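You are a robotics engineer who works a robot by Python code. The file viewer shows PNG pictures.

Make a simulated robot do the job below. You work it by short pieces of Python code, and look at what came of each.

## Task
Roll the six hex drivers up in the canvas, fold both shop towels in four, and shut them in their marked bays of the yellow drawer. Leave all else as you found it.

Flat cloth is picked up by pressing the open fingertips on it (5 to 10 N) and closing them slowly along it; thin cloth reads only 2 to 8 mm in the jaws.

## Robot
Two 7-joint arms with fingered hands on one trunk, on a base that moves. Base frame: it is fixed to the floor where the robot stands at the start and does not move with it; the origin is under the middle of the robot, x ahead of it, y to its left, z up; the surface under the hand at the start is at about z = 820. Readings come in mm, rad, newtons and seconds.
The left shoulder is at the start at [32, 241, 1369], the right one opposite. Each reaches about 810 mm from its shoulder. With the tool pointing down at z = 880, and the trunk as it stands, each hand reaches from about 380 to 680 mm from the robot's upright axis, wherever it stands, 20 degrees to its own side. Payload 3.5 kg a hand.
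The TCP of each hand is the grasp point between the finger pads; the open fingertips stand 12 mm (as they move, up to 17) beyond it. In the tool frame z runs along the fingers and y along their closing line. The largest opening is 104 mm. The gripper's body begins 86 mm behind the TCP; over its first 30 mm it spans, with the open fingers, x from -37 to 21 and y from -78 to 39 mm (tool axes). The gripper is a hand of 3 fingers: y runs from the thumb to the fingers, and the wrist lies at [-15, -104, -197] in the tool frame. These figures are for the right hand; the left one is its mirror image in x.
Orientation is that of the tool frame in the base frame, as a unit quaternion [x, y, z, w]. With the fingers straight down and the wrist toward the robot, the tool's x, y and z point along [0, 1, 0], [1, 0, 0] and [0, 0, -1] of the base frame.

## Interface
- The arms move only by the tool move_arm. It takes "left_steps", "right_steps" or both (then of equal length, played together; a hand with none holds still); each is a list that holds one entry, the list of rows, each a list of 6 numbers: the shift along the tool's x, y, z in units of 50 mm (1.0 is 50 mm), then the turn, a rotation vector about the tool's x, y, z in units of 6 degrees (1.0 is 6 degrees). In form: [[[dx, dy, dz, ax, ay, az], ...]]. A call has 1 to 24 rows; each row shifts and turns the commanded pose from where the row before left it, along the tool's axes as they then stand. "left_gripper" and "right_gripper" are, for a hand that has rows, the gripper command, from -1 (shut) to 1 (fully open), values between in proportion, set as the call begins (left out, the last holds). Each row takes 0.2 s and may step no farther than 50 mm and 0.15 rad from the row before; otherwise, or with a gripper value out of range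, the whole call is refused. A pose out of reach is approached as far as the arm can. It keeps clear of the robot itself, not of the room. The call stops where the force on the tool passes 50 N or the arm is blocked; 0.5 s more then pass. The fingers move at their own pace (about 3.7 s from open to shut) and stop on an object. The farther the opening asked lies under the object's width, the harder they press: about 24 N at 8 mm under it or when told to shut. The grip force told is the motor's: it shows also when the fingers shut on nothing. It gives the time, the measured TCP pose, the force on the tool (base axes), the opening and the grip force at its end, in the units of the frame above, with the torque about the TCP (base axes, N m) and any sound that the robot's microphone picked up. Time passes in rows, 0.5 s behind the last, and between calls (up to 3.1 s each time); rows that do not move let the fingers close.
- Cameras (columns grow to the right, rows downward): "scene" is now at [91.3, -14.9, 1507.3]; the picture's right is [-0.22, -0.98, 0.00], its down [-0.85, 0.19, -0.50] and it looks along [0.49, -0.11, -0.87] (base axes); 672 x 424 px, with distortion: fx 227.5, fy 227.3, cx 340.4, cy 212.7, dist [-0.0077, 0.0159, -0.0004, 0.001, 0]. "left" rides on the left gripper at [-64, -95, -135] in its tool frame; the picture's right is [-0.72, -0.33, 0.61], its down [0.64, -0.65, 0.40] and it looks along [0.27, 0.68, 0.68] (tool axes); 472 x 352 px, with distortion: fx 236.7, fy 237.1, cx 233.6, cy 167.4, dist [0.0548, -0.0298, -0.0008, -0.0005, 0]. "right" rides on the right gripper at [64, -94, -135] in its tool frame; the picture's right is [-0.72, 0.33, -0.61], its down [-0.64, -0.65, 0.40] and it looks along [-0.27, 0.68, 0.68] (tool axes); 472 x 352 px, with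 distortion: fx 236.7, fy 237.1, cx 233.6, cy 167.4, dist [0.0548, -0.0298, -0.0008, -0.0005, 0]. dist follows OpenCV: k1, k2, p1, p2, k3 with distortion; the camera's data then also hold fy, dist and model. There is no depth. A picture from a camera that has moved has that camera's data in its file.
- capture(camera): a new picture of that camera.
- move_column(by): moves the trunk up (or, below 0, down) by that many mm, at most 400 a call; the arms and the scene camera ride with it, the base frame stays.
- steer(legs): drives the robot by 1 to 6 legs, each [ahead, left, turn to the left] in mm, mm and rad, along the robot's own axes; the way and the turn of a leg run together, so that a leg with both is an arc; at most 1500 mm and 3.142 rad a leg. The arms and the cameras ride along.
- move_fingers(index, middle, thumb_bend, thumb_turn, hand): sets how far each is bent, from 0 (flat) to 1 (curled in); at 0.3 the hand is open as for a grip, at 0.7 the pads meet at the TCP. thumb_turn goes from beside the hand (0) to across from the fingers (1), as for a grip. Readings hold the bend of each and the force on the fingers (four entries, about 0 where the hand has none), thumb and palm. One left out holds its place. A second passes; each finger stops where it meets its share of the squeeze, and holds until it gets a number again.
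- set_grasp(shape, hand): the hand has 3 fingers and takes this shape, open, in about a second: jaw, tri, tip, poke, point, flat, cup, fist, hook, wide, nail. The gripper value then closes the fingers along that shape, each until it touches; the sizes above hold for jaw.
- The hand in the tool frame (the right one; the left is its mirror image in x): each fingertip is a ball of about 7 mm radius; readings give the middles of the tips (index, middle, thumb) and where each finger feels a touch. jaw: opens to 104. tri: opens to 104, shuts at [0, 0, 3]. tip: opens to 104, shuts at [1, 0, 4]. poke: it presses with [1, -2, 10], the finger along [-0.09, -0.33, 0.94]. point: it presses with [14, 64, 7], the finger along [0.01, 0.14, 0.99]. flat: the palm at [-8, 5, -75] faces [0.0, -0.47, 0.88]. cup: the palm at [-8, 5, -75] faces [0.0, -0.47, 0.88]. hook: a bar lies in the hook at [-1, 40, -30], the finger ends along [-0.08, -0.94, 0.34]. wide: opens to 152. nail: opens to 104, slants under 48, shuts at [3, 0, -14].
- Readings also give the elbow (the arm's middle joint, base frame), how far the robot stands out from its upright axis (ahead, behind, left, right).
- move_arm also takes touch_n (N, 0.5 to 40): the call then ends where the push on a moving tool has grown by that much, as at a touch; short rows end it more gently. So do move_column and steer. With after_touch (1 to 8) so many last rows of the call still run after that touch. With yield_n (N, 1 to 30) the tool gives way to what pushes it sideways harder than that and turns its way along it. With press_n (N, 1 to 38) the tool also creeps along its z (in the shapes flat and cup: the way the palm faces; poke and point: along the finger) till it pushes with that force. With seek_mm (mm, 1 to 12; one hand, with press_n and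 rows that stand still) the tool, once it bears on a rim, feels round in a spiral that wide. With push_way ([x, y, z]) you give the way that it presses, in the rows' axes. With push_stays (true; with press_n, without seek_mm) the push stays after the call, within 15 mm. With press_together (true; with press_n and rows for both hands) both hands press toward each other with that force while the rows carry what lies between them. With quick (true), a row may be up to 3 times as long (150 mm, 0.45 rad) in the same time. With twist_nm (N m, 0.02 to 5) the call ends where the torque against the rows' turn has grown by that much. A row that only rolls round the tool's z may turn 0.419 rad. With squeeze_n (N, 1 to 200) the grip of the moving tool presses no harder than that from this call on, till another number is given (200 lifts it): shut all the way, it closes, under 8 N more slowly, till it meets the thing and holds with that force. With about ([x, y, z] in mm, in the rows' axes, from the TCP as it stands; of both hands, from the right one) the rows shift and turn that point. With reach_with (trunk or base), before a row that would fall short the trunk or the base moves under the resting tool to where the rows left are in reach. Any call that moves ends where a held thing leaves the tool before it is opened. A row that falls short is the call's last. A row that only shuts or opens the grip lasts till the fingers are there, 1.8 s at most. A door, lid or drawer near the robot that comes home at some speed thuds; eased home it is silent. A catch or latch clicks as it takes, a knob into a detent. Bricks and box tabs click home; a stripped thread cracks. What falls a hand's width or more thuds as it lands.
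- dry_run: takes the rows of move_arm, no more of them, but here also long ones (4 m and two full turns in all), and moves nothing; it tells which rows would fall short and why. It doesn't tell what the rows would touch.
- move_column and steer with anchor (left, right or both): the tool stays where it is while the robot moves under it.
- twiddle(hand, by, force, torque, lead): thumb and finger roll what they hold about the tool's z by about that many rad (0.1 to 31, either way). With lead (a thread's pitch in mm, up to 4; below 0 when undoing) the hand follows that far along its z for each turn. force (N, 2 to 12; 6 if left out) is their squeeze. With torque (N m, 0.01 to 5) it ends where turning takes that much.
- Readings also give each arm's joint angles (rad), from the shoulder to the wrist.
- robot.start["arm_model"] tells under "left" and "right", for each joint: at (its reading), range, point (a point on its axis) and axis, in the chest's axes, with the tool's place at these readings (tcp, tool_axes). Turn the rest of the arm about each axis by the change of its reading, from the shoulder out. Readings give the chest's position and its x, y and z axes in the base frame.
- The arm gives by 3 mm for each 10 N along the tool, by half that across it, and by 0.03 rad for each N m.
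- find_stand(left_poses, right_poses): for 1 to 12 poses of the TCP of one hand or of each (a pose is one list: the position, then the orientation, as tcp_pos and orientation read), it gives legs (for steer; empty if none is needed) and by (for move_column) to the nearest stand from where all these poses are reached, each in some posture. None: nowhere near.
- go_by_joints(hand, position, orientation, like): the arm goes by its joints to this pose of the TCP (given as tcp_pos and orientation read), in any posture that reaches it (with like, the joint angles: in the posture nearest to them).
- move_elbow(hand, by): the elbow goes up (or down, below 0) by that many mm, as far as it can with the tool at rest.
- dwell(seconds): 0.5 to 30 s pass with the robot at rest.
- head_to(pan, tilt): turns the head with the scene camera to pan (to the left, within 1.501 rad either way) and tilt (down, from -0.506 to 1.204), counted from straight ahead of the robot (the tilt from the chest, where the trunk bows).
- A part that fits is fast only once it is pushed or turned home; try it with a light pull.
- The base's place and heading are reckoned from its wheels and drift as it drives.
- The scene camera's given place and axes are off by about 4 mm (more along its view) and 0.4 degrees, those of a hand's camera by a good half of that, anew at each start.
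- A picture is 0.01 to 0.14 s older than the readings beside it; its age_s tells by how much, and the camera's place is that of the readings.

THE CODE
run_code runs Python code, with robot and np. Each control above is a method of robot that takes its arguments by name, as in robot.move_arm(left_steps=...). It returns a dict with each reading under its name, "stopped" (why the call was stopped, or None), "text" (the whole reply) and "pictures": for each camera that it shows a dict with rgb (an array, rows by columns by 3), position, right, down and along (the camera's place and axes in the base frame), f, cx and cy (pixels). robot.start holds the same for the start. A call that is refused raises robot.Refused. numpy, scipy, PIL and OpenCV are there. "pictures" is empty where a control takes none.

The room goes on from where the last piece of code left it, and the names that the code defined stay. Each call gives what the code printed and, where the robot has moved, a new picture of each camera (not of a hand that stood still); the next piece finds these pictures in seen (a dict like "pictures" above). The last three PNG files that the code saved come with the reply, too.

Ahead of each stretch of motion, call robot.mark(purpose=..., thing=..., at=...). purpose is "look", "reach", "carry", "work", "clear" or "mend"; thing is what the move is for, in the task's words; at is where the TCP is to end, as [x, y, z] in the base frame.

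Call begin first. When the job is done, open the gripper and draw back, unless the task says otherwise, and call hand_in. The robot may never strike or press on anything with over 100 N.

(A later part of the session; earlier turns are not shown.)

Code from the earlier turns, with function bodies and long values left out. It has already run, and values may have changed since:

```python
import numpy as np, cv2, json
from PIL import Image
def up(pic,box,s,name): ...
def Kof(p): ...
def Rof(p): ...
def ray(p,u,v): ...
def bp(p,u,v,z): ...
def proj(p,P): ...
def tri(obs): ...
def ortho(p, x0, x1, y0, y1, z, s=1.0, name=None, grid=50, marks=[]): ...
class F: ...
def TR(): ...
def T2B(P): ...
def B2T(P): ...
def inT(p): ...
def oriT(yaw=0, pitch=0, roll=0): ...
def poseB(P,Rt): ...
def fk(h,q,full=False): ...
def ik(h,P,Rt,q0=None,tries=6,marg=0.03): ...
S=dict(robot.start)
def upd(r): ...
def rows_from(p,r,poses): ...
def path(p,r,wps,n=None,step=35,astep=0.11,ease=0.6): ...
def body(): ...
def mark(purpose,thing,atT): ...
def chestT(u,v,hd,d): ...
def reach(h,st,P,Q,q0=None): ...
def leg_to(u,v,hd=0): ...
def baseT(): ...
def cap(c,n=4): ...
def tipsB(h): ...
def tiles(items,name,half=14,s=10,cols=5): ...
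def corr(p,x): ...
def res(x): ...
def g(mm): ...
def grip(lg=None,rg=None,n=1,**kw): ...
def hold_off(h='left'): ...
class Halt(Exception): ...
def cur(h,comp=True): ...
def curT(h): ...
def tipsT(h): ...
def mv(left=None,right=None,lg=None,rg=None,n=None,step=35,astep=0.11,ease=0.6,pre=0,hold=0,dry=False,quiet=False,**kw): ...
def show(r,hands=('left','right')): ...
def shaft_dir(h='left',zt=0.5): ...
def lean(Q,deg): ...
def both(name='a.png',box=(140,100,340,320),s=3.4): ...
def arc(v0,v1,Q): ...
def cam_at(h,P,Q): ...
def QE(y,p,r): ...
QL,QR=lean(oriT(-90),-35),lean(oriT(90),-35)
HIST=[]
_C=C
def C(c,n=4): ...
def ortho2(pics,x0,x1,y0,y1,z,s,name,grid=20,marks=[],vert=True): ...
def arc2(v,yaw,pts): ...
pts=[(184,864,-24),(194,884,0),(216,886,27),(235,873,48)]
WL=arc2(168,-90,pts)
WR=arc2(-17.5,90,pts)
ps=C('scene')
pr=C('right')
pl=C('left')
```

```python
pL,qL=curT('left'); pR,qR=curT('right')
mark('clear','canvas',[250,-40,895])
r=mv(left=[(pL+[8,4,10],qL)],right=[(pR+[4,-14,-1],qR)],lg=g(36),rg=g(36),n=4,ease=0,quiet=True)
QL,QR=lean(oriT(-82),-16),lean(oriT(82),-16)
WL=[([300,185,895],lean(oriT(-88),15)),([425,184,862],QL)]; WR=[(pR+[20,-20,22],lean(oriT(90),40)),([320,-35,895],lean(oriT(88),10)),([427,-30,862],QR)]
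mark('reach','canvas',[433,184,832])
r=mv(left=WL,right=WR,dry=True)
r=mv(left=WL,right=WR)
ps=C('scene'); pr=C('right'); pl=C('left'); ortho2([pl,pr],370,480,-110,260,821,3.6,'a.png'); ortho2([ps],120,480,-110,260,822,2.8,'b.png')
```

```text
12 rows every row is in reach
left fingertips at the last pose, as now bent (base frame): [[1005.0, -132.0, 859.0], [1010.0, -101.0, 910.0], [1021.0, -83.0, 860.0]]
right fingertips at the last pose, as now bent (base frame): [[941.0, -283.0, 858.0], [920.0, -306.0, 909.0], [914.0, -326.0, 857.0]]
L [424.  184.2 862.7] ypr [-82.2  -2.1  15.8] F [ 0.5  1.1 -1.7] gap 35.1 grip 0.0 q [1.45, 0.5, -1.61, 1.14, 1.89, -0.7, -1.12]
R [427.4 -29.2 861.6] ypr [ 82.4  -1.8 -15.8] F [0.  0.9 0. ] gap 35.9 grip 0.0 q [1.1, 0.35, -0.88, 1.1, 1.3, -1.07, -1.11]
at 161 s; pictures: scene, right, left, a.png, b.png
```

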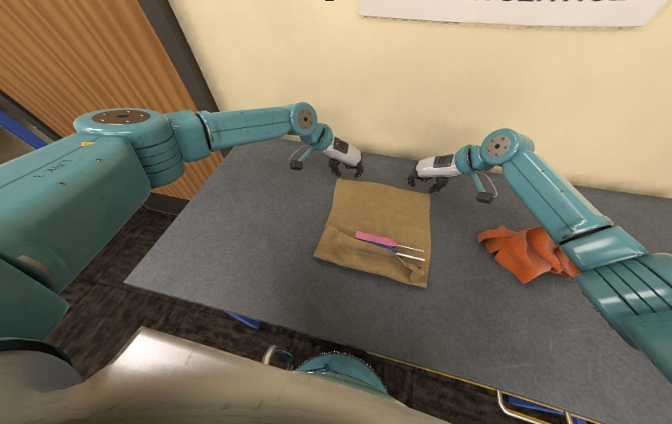

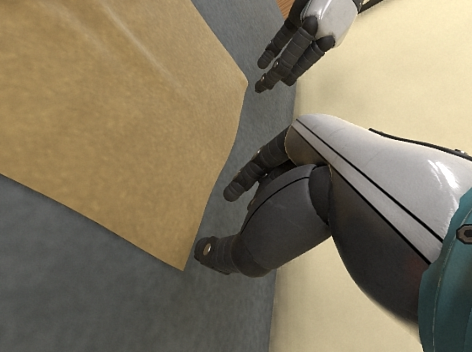

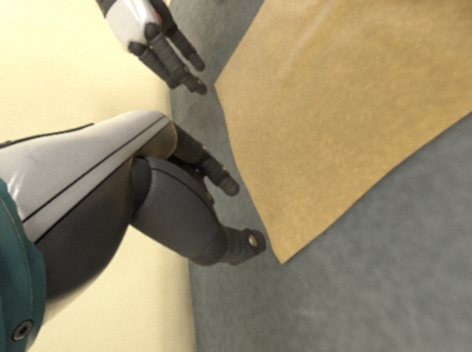

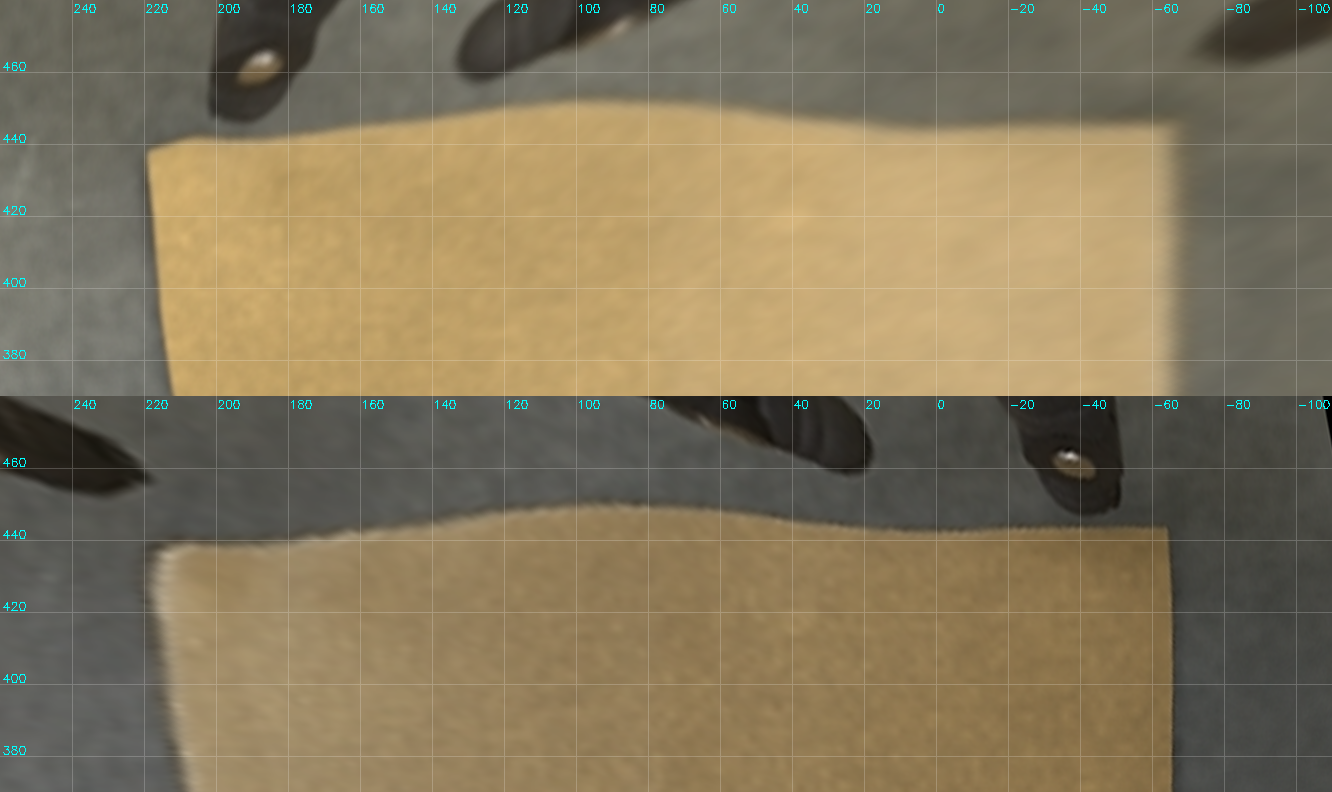

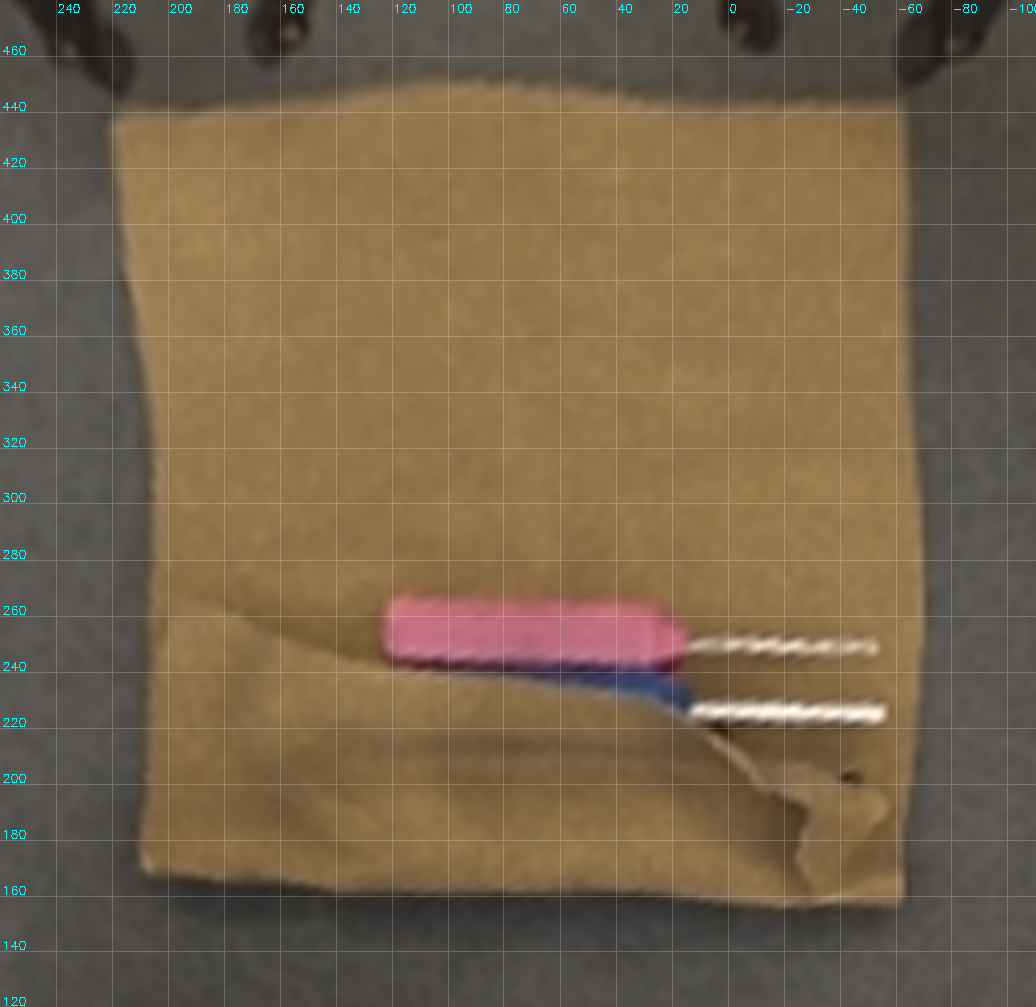

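```python
def cmdT(h): return B2T(cur(h)[0])
QL,QR=lean(oriT(-85),-17),lean(oriT(88),-17)
r=mv(left=[([434,183,834],QL)],right=[([434.5,-29,834],QR)],n=3,ease=0.3,quiet=True)
r=mv(left=[],right=[],n=3,press_n=5)
print(tipsT('left')[[0,2]],tipsT('right')[[0,2]])
mark('work','canvas',[435,168,832])
r=mv(left=[(cmdT('left')+[1.2,-16,0],QL)],right=[(cmdT('right')+[0.5,16,0],QR)],n=7,ease=0,hold=3,press_n=5,lg=-1,rg=-1,squeeze_n=8)
print(S['left_fingertips'],S['right_fingertips'])
pr=C('right'); pl=C('left'); both('a.png',box=(140,130,320,320),s=3.8)
```

```text
L [434.5 182.4 833.3] ypr [-85.1  -1.2  17.1] F [-0.4  1.1  3.7] gap 35.7 grip 0.0 q [1.37, 0.41, -1.55, 0.96, 1.93, -0.74, -1.31]
R [435.5 -28.5 831.5] ypr [ 88.1  -0.5 -17.3] F [-0.2  0.5  3.1] gap 38.6 grip 1.2 q [1.11, 0.27, -0.87, 0.9, 1.35, -1.06, -1.36]
[[437.8 158.  830.4]
 [434.5 208.4 831. ]] [[438.   -3.7 827.6]
 [435.  -54.9 829.3]]
L [436.5 167.3 832.4] ypr [-85.1  -1.2  17.1] F [-0.7  1.5  3.3] gap 0.0 grip 8.2 q [1.37, 0.37, -1.55, 0.93, 1.92, -0.73, -1.3]
R [436.7 -12.4 830.6] ypr [ 88.1  -1.  -16.8] F [-1.  -0.7  5. ] gap 9.7 grip 8.3 q [1.12, 0.23, -0.87, 0.86, 1.34, -1.05, -1.35]
[[-2.7, -0.5, 2.9], [8.8, -3.9, -49.9], [3.9, -7.0, 4.7]] [[2.2, 5.7, 1.5], [-8.2, -2.0, -60.0], [-2.2, -8.5, 2.0]]
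at 165 s; pictures: scene, right, left, a.png
```

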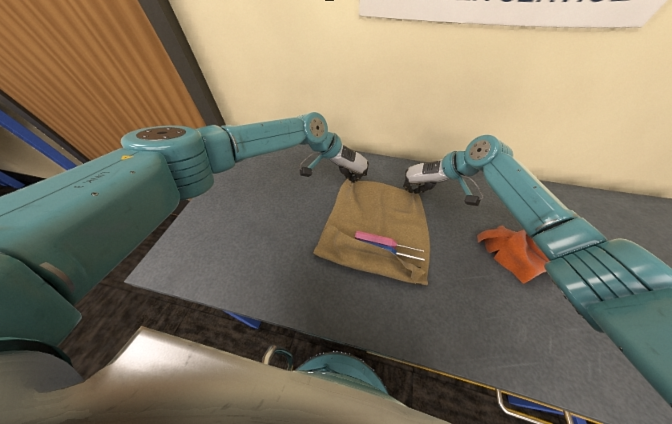

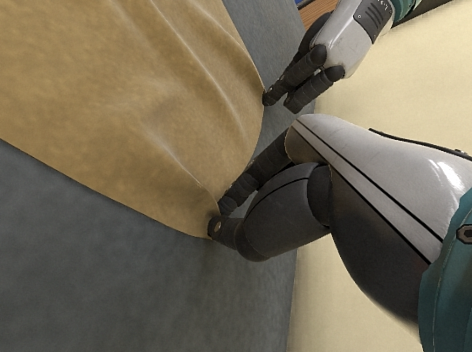

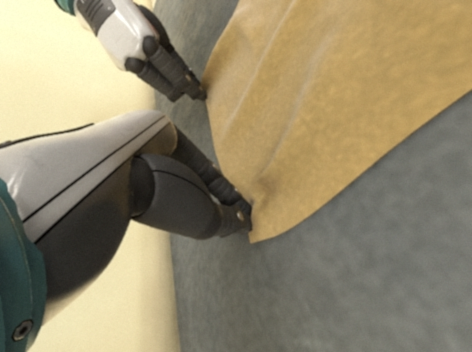

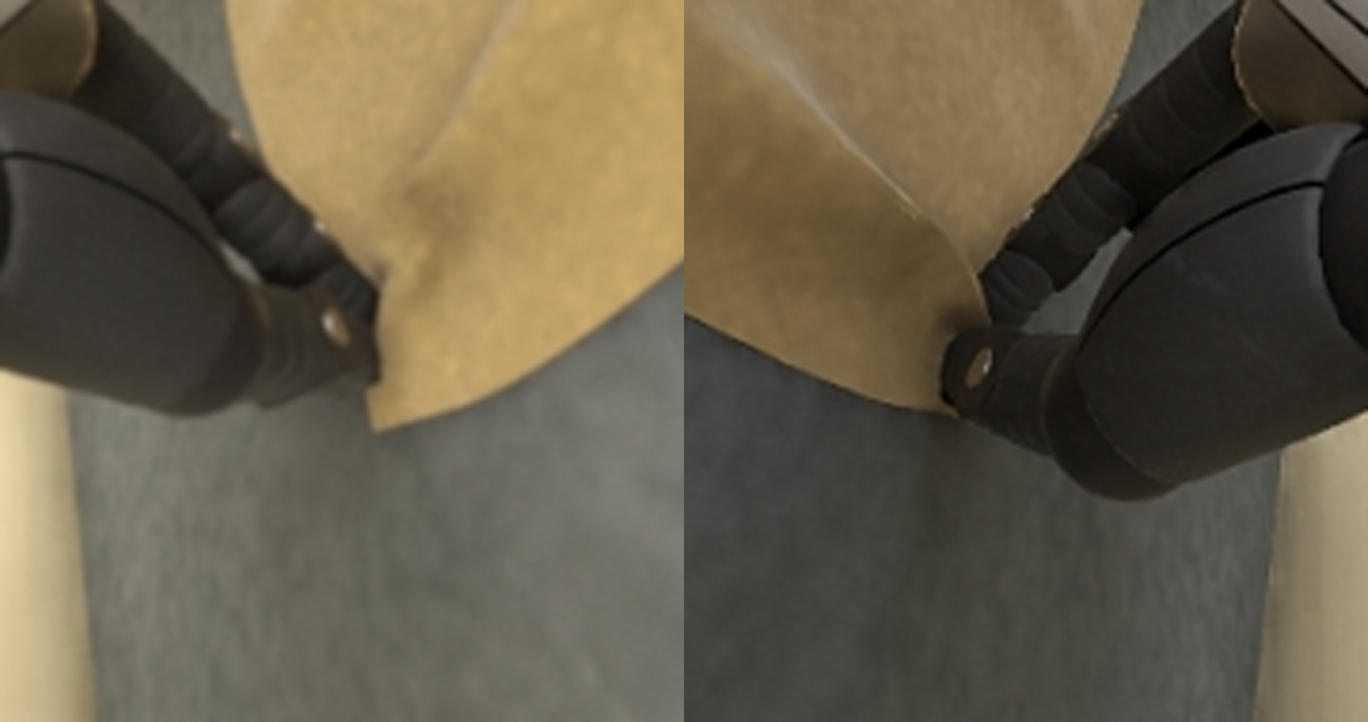

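```python
r=mv(left=[([431,168,858],QL)],right=[([431,-13,858],QR)],n=3,ease=0.3)
print(S['left_fingertips'],S['right_fingertips'])
ps=C('scene'); pr=C('right'); pl=C('left'); both('a.png',box=(110,100,330,330),s=3.1); ortho2([pl,pr],350,480,-110,260,821,3.4,'b.png')
```

```text
L [430.9 167.7 856.6] ypr [-85.6  -1.9  16.9] F [ 1.1 -0.2 -2.1] gap 0.0 grip 3.0 q [1.41, 0.43, -1.55, 1.04, 1.89, -0.75, -1.23]
R [430.9 -13.7 855.8] ypr [ 88.1  -0.4 -16.7] F [ 0.1  0.5 -0.2] gap 7.1 grip 3.5 q [1.13, 0.28, -0.88, 1.0, 1.32, -1.1, -1.24]
[[-2.3, 4.7, 4.6], [9.4, -3.6, -52.8], [3.0, -7.0, 3.4]] [[0.7, 7.4, 3.3], [-7.6, -2.7, -55.3], [-0.1, -8.4, 2.4]]
at 167 s; pictures: scene, right, left, a.png, b.png
```

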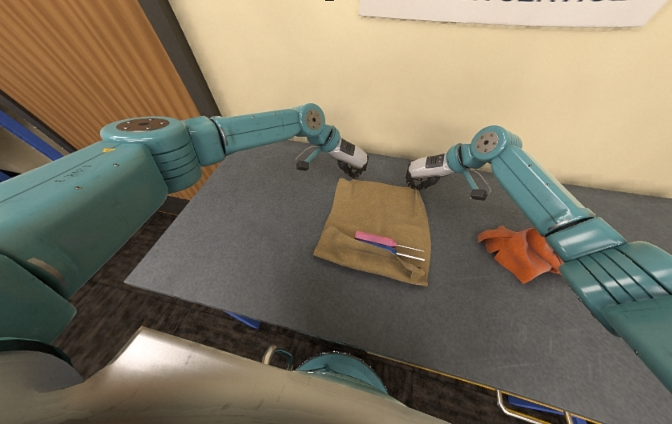

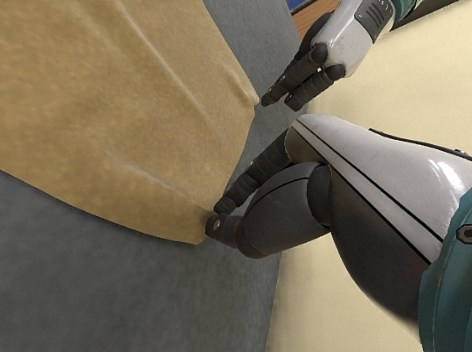

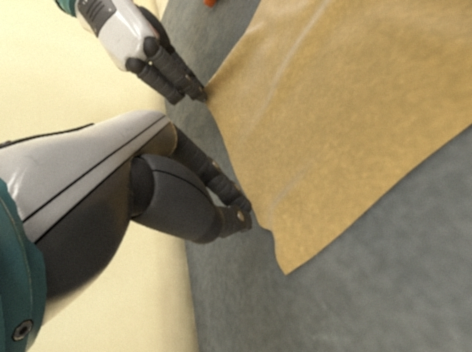

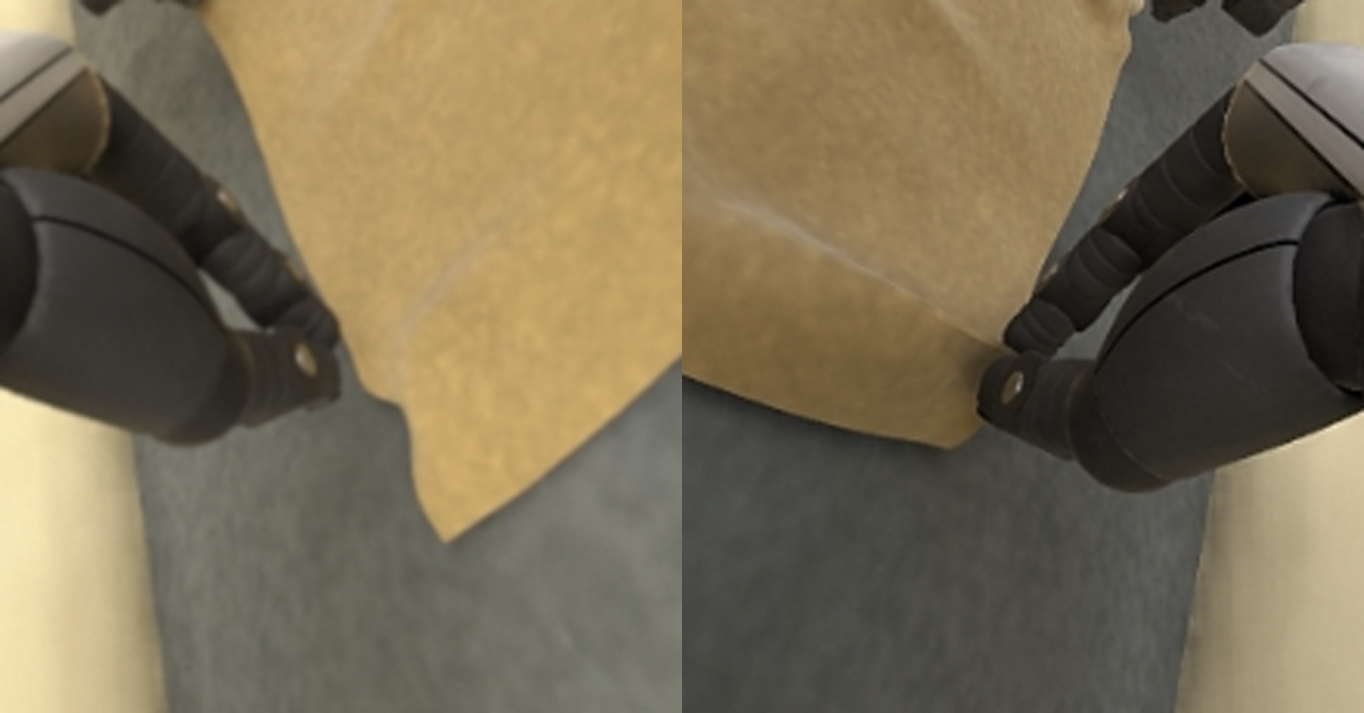

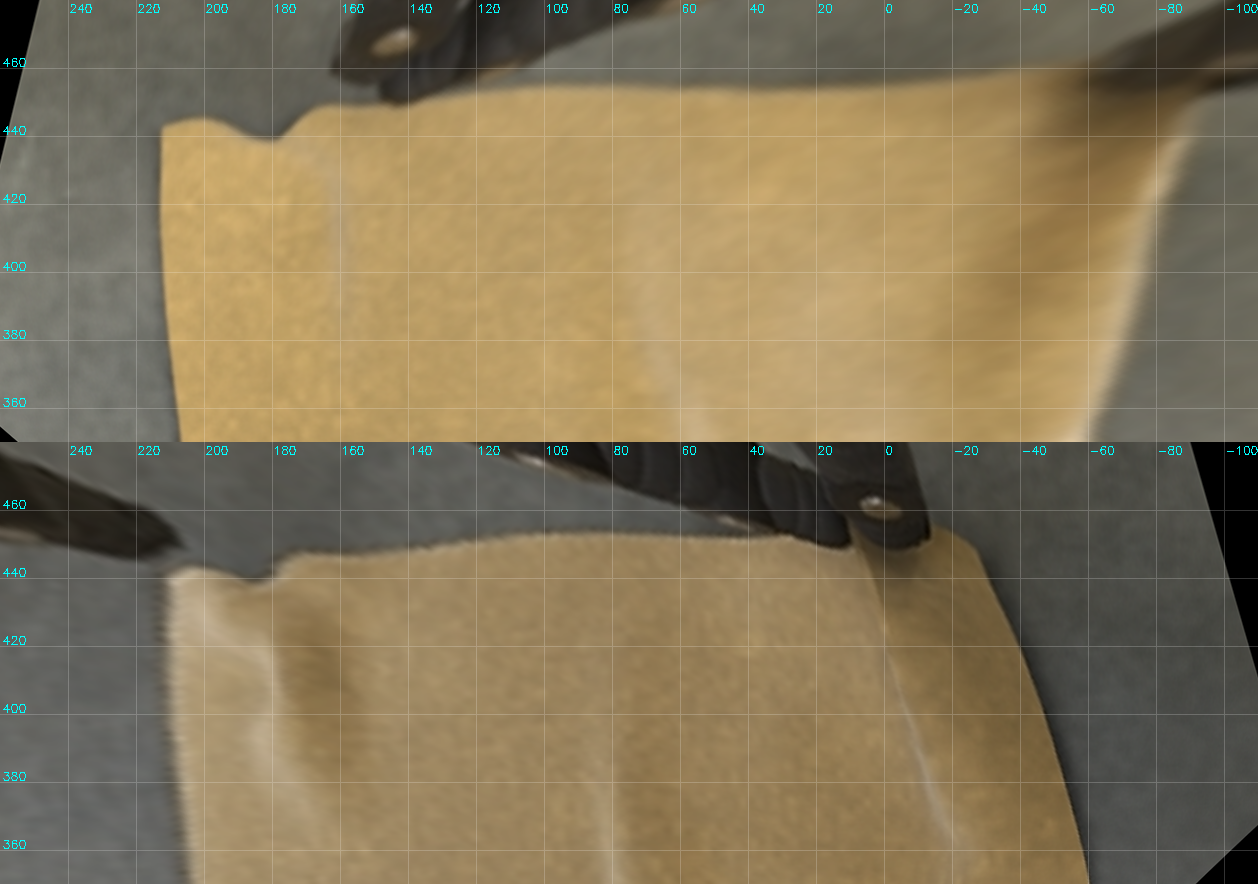

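```python
QL=oriT(-86,2.2,17)
mark('mend','canvas',[433,181,832])
r=mv(left=[([431,176,856],QL),([431.5,179,848],QL)],right=[],lg=g(34),n=4,hold=2,ease=0.3,squeeze_n=10)
print(S['left_fingertips'],S['right_fingertips'],tipsT('left')[[0,2]])
pl=C('left',6); pr=C('right',6); up(pl,(130,30,330,300),4,'a.png'); up(pr,(150,130,300,300),5,'b.png')
```

```text
L [430.7 179.6 847.5] ypr [-86.1   2.   16.7] F [ 0.7 -0.4 -1.9] gap 35.1 grip 0.0 q [1.42, 0.41, -1.58, 1.02, 1.85, -0.78, -1.21]
R [430.8 -13.7 855.6] ypr [ 88.1  -0.4 -16.7] F [-0.   0.3 -0.2] gap 3.8 grip 4.2 q [1.13, 0.28, -0.88, 0.99, 1.32, -1.1, -1.24]
[[-0.2, 24.4, 3.1], [9.0, -4.4, -46.5], [-0.2, -25.9, 3.0]] [[1.3, 6.5, 3.1], [-8.2, -2.9, -55.5], [1.0, -8.5, 1.6]] [[433.1 155.4 843.6]
 [429.6 205.6 845.5]]
at 169 s; pictures: scene, left, a.png, b.png
```

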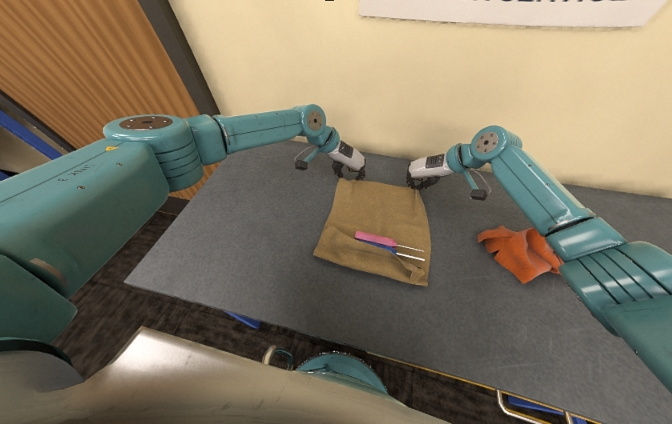

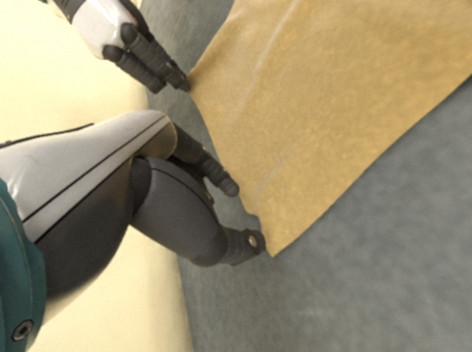

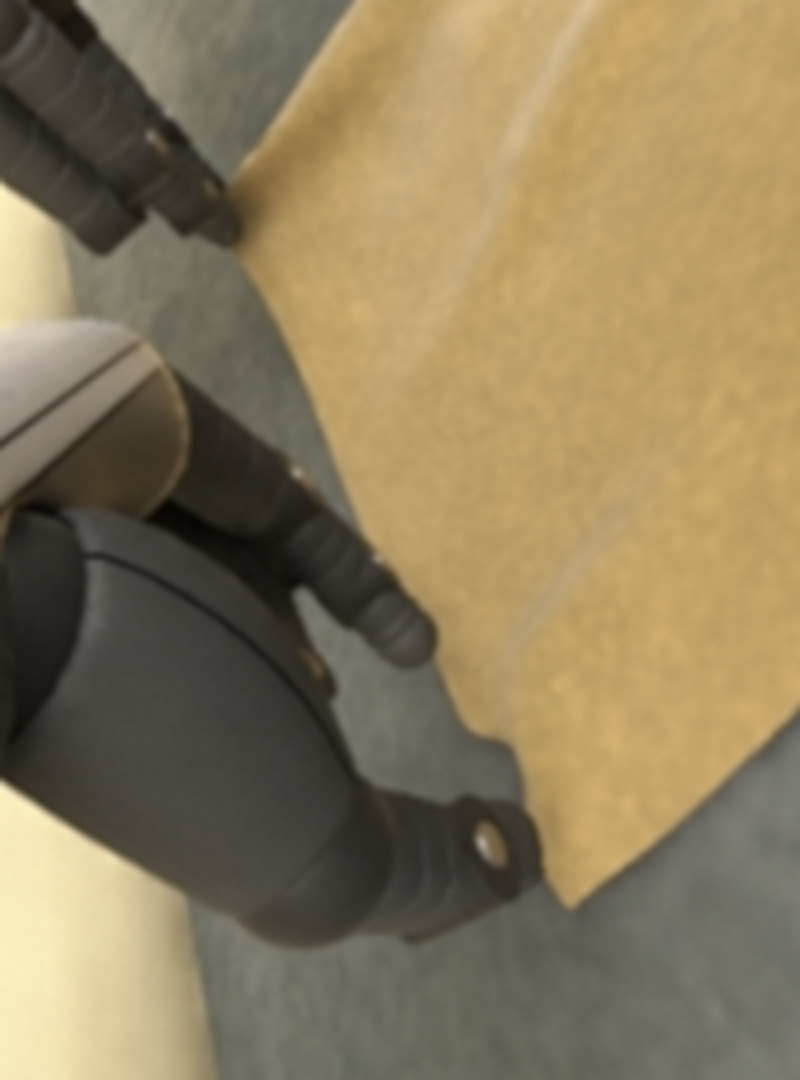

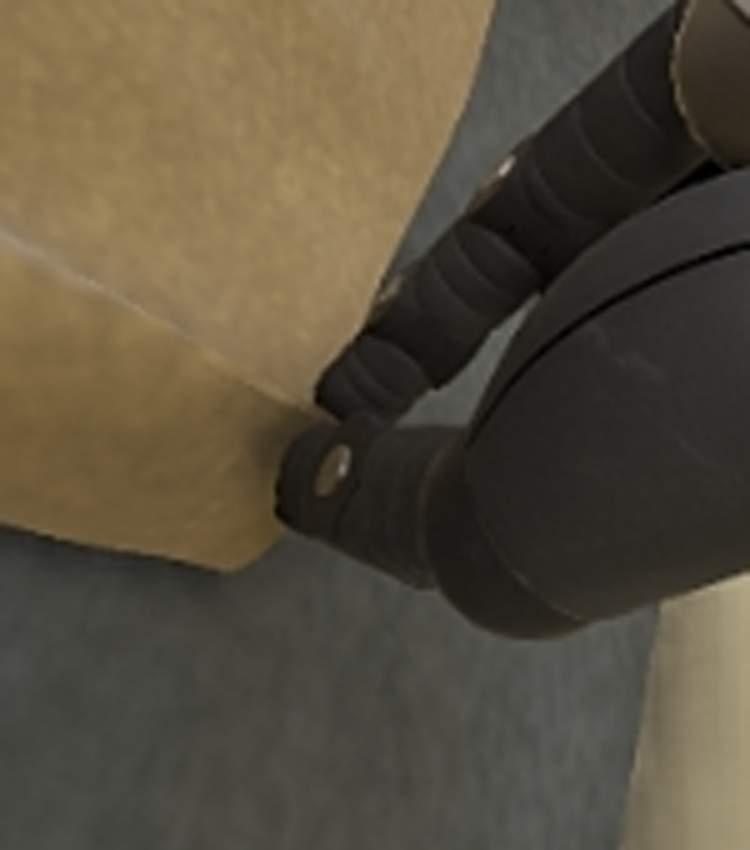

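```python
r=mv(left=[([432.5,179,834],QL)],n=2,ease=0,quiet=True)
r=mv(left=[],n=3,press_n=7)
print(tipsT('left')[[0,2]])
r=mv(left=[(cmdT('left')+[1,-12,0],QL)],n=6,ease=0,hold=3,press_n=7,lg=-1,squeeze_n=9)
print(S['left_fingertips'],S['right_fingertips'],S['right_finger_force'])
pr=C('right'); pl=C('left'); both('a.png',box=(140,130,320,320),s=3.8)
```

```text
L [434.1 177.4 833.2] ypr [-85.7   1.7  17.3] F [-2.1  0.1  8.1] gap 35.1 grip 0.1 q [1.38, 0.39, -1.56, 0.96, 1.85, -0.76, -1.26]
[[437.1 153.7 828.6]
 [433.6 202.1 831. ]]
L [436.8 165.  833.6] ypr [-85.8   2.4  17.1] F [ 0.5 -2.6  7.1] gap 0.0 grip 8.6 q [1.39, 0.34, -1.57, 0.92, 1.84, -0.77, -1.24]
[[-0.4, 6.9, 4.5], [9.0, -4.4, -46.5], [0.3, -4.5, 4.4]] [[1.3, 6.5, 3.1], [-8.2, -2.9, -55.5], [1.0, -8.5, 1.6]] 4.6
at 173 s; pictures: scene, left, a.png
```

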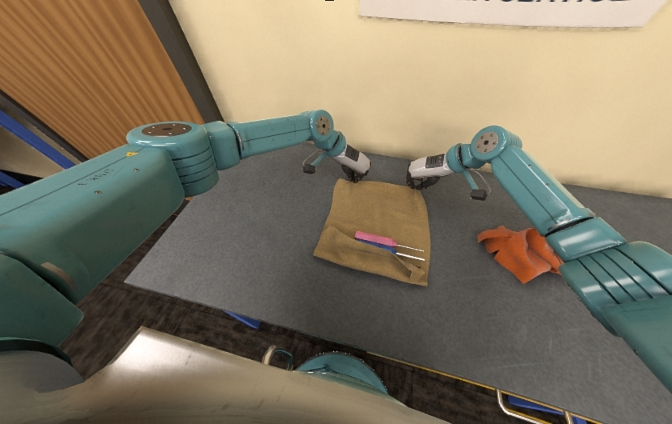

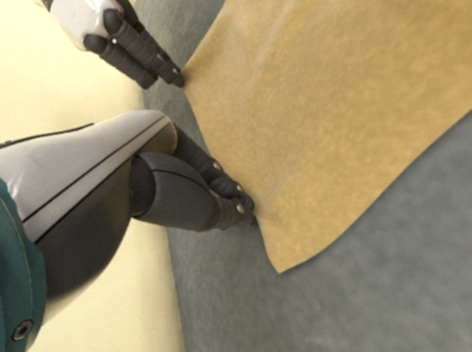

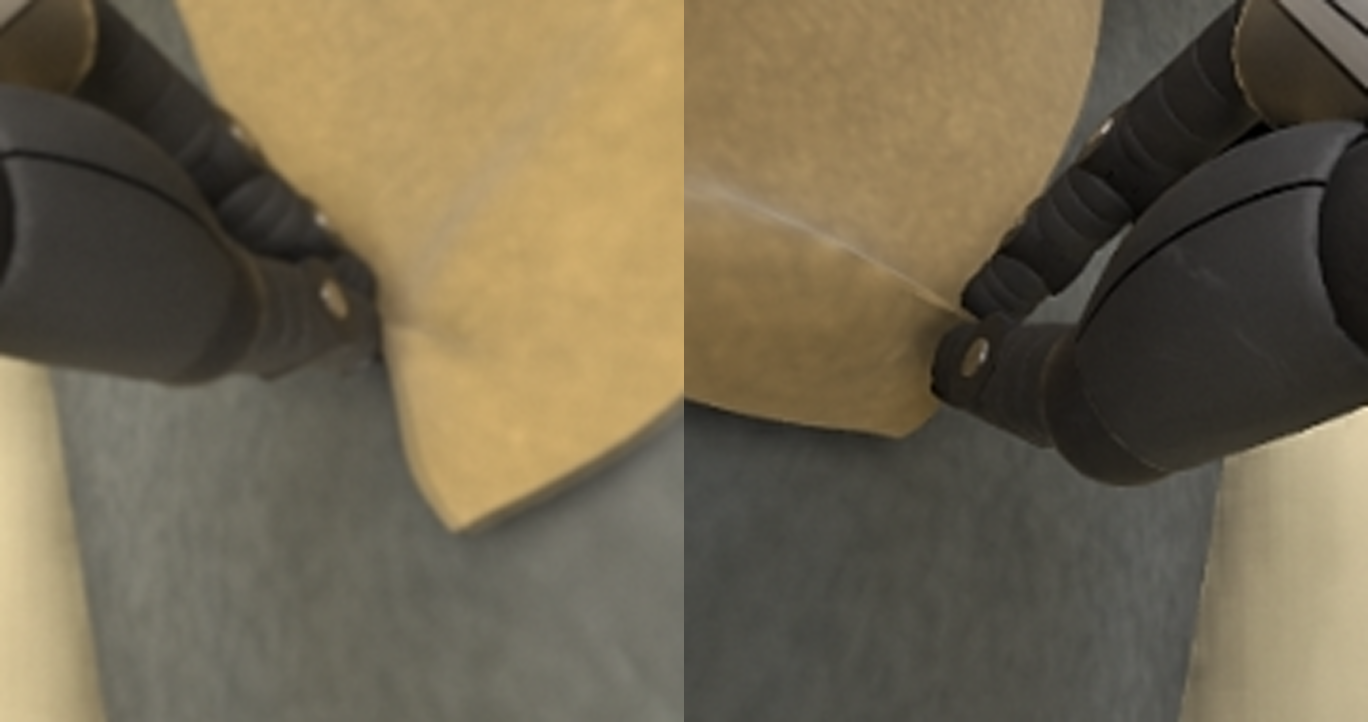

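```python
r=mv(left=[([431,165,856],QL)],n=3,ease=0.3)
print(S['left_fingertips'])
ps=C('scene'); pr=C('right'); pl=C('left'); both('a.png',box=(110,100,330,330),s=3.1); ortho2([pl,pr],350,480,-110,260,821,3.4,'b.png')
```

```text
L [433.9 167.  834.7] ypr [-85.8   3.   16.8] F [ 0.6  0.3 -2. ] gap 0.0 grip 9.1 q [1.4, 0.35, -1.57, 0.95, 1.82, -0.77, -1.21]
  > stopped in row 1 (right hand): the held thing left the tool; the commanded pose is now the measured one
Traceback (most recent call last):
  File "code57", line 2, in <module>
    r=mv(left=[([431,165,856],QL)],n=3,ease=0.3)
  File "code24", line 23, in mv
    if r['stopped'] and not('touch_n' in kw and 'as was asked' in r['stopped']): raise Halt(r['stopped'])
                                                                                 ^^^^^^^^^^^^^^^^^^^^^^^^
Halt: stopped in row 1 (right hand): the held thing left the tool; the commanded pose is now the measured one
at 176 s; pictures: scene, right, left
```

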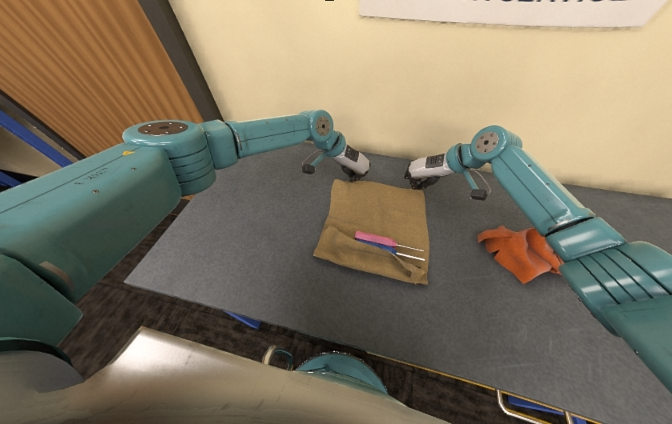

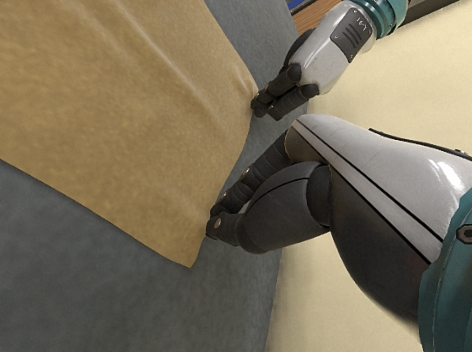

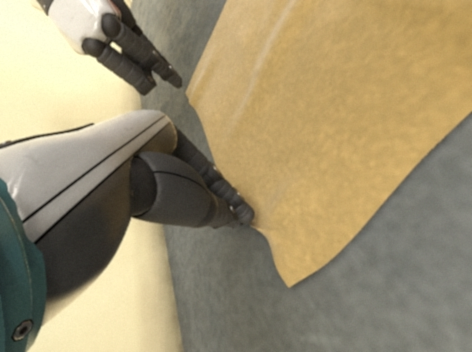

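```python
mark('mend','canvas',[424,176,832])
QL,QR=oriT(-80,1,9),oriT(80,1,-9)
r=mv(left=[([428,172,858],QL)],right=[([428,-22,858],QR)],lg=g(30),rg=g(30),n=3,ease=0.3,quiet=True)
for h in('left','right'): r=upd(robot.set_grasp(shape='jaw',hand=h))
r=mv(left=[([425,174,850],QL)],right=[([426,-20,850],QR)],lg=g(40),rg=g(40),n=4,hold=6,ease=0.3)
print(tipsT('left'),tipsT('right'))
ps=C('scene'); pr=C('right'); pl=C('left'); ortho2([pl,pr],350,480,-110,260,821,3.4,'b.png',marks=list(tipsT('left'))+list(tipsT('right')))
```

```text
L [425.1 174.  849.8] ypr [-80.    1.1   9. ] F [ 0.1  0.5 -1.3] gap 39.5 grip 0.1 q [1.42, 0.37, -1.54, 0.94, 1.87, -0.86, -1.09]
R [425.6 -20.  850.4] ypr [80.3  0.9 -8.9] F [ 0.2 -0.  -0.2] gap 40.7 grip 0.1 q [1.16, 0.25, -0.88, 0.92, 1.3, -1.15, -1.08]
[[425.2 146.7 843.8]
 [441.2 149.8 846.8]
 [420.8 202.  847.4]] [[424.6   7.6 845.2]
 [441.9   5.  847.9]
 [420.6 -47.7 848.1]]
at 182 s; pictures: scene, right, left, b.png
```

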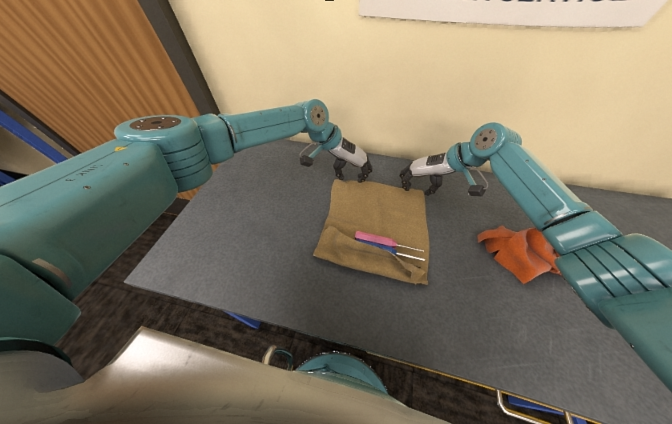

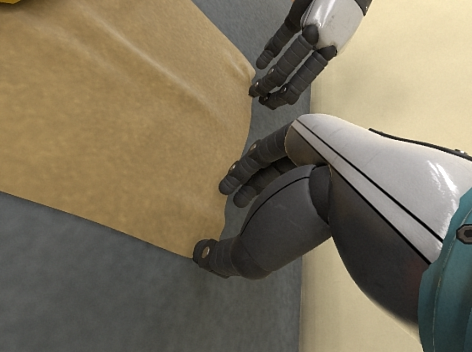

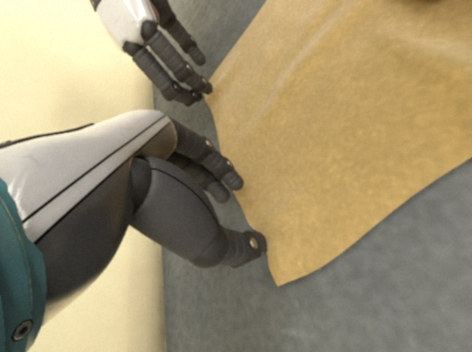

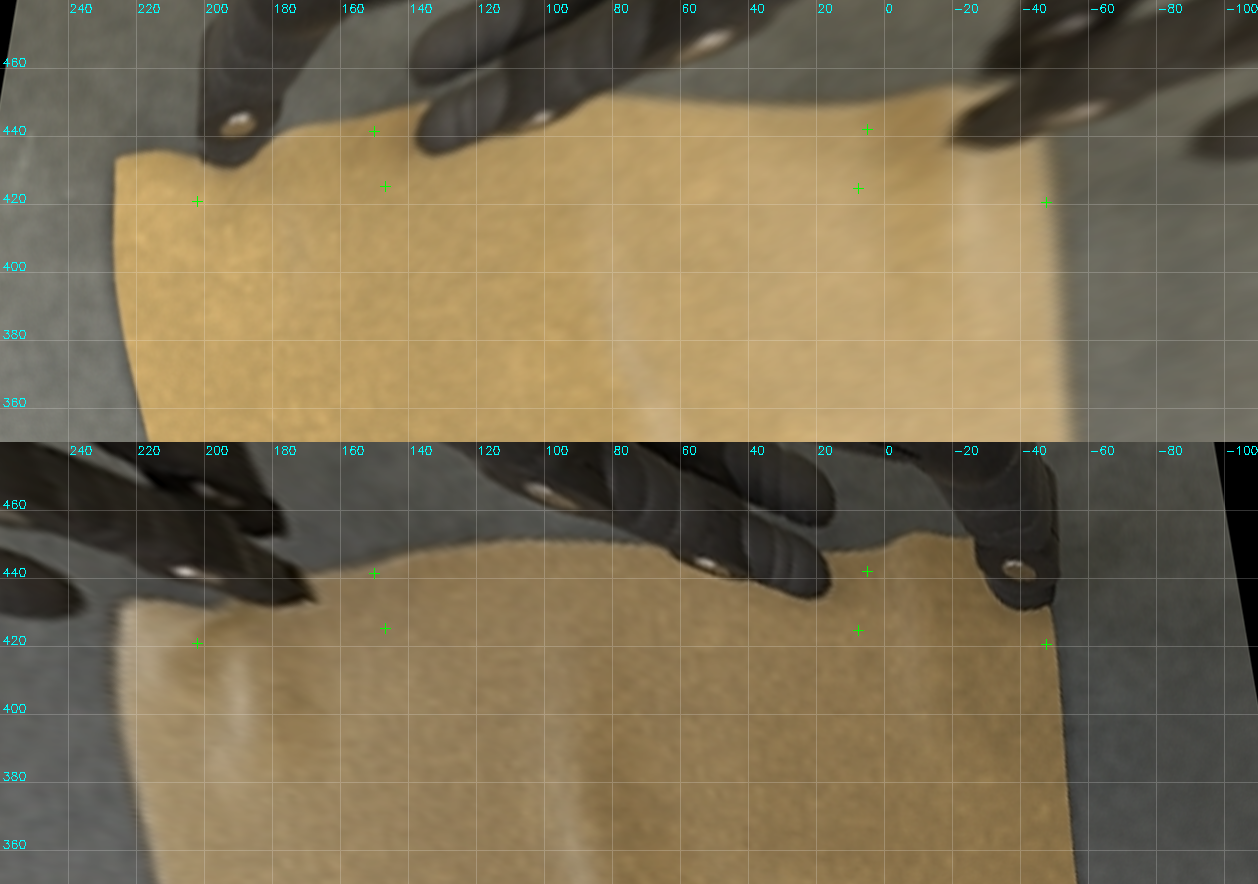

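```python
QL,QR=oriT(-78,0.5,5),oriT(80,0.5,-5)
r=mv(left=[([419.5,183,834],QL)],right=[([424,-7,834],QR)],n=3,ease=0.3,quiet=True)
r=mv(left=[],right=[],n=3,press_n=7)
print(tipsT('left'),tipsT('right'))
mark('work','canvas',[422,168,832])
r=mv(left=[(cmdT('left')+[3,-14,0],QL)],right=[(cmdT('right')+[2,14,0],QR)],n=6,ease=0,hold=4,press_n=7,lg=-1,rg=-1,squeeze_n=16)
print(S['left_fingertips'],S['right_fingertips'])
pr=C('right'); pl=C('left'); both('a.png',box=(140,130,320,320),s=3.8)
```

```text
L [419.9 182.  832.7] ypr [-78.   -0.4   5.4] F [-0.7  0.4 10. ] gap 39.9 grip 0.0 q [1.37, 0.35, -1.5, 0.85, 1.92, -0.89, -1.15]
R [423.8  -6.6 832. ] ypr [80.   0.1 -5.3] F [-0.6  0.5  5.2] gap 40.7 grip 0.0 q [1.18, 0.16, -0.87, 0.73, 1.33, -1.14, -1.16]
[[420.6 154.5 827.7]
 [436.6 158.4 829.7]
 [414.4 209.8 829.5]] [[422.6  21.2 827.5]
 [440.1  18.4 829.1]
 [418.5 -34.2 829.4]]
L [423.  166.3 833.8] ypr [-78.    0.7   4.9] F [ 0.6 -1.1  5.3] gap 0.0 grip 15.7 q [1.38, 0.3, -1.51, 0.79, 1.91, -0.91, -1.12]
R [426.3   8.1 832.6] ypr [80.   0.5 -5.2] F [-1.7  1.6  5.9] gap 0.0 grip 16.2 q [1.2, 0.11, -0.87, 0.67, 1.32, -1.13, -1.16]
[[-6.1, 5.5, 5.2], [12.6, 4.3, 5.3], [0.0, -8.8, 4.7]] [[5.7, 5.1, 4.9], [-11.9, 1.5, 4.6], [1.1, -9.3, 4.9]]
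at 186 s; pictures: scene, right, left, a.png
```

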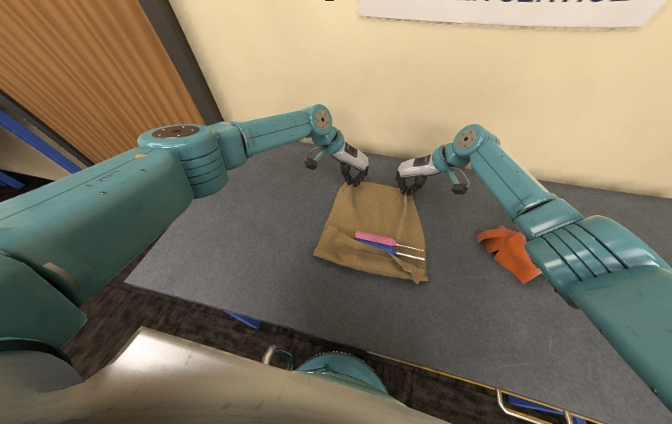

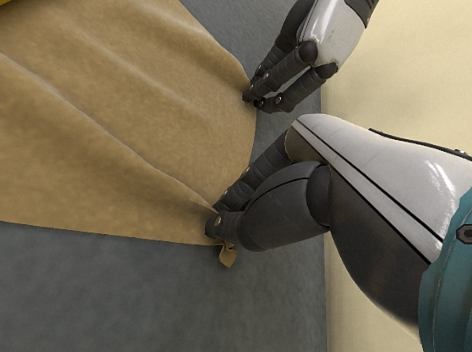

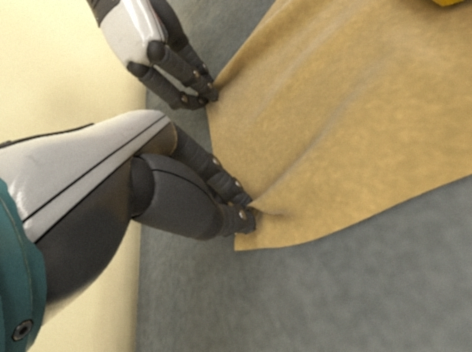

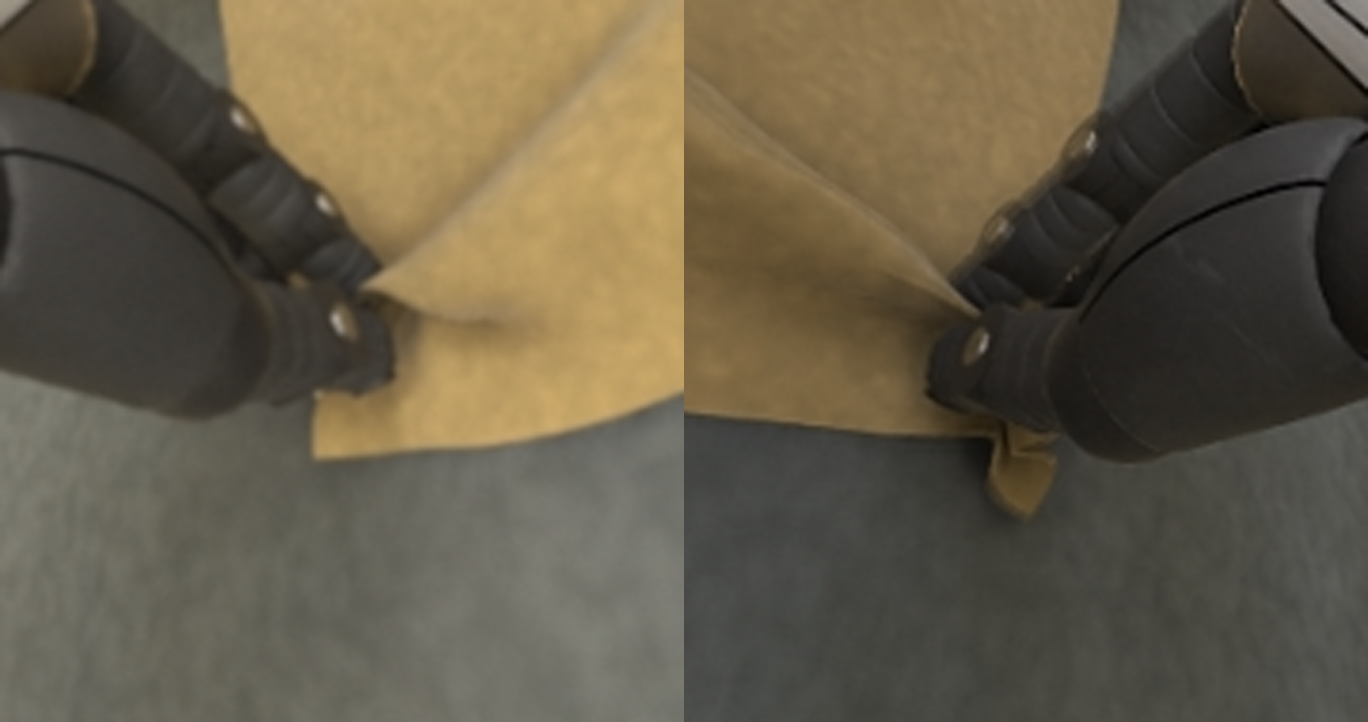

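```python
def arc3(pts,vl,vr):
    return [([u,vl,z],oriT(-80,0,a)) for u,z,a,dv in pts for vl in [vl0+dv]],[([u+2,vr,z],oriT(80,0,-a)) for u,z,a,dv in pts for vr in [vr0+dv]]
vl0,vr0=166.5,8
WL,WR=arc3([(419,856,5,-2),(405,893,5,-6),(366,945,5,-11),(297,982,5,-15)],0,0)
mark('work','canvas',[297,151,982])
r=mv(left=WL,right=WR,n=12,dry=True)
r=mv(left=WL,right=WR,n=12)
ps=C('scene'); up(ps,(270,120,490,320),5,'b.png')
```

```text
12 rows every row is in reach
left fingertips at the last pose, as now bent (base frame): [[878.0, -89.0, 973.0], [896.0, -91.0, 975.0], [888.0, -76.0, 975.0]]
right fingertips at the last pose, as now bent (base frame): [[821.0, -225.0, 976.0], [831.0, -238.0, 977.0], [816.0, -237.0, 976.0]]
L [297.7 152.8 978.8] ypr [-79.8   0.3   4.9] F [ 0.2  0.7 -2. ] gap 0.0 grip 16.7 q [1.68, 0.7, -1.6, 1.77, 1.7, -0.9, -0.41]
R [299.2  -5.9 981. ] ypr [79.9  0.2 -4.9] F [-0.2  0.7 -0.1] gap 0.0 grip 16.1 q [1.13, 0.51, -0.82, 1.76, 1.31, -1.43, -0.44]
at 189 s; pictures: scene, right, left, b.png
```

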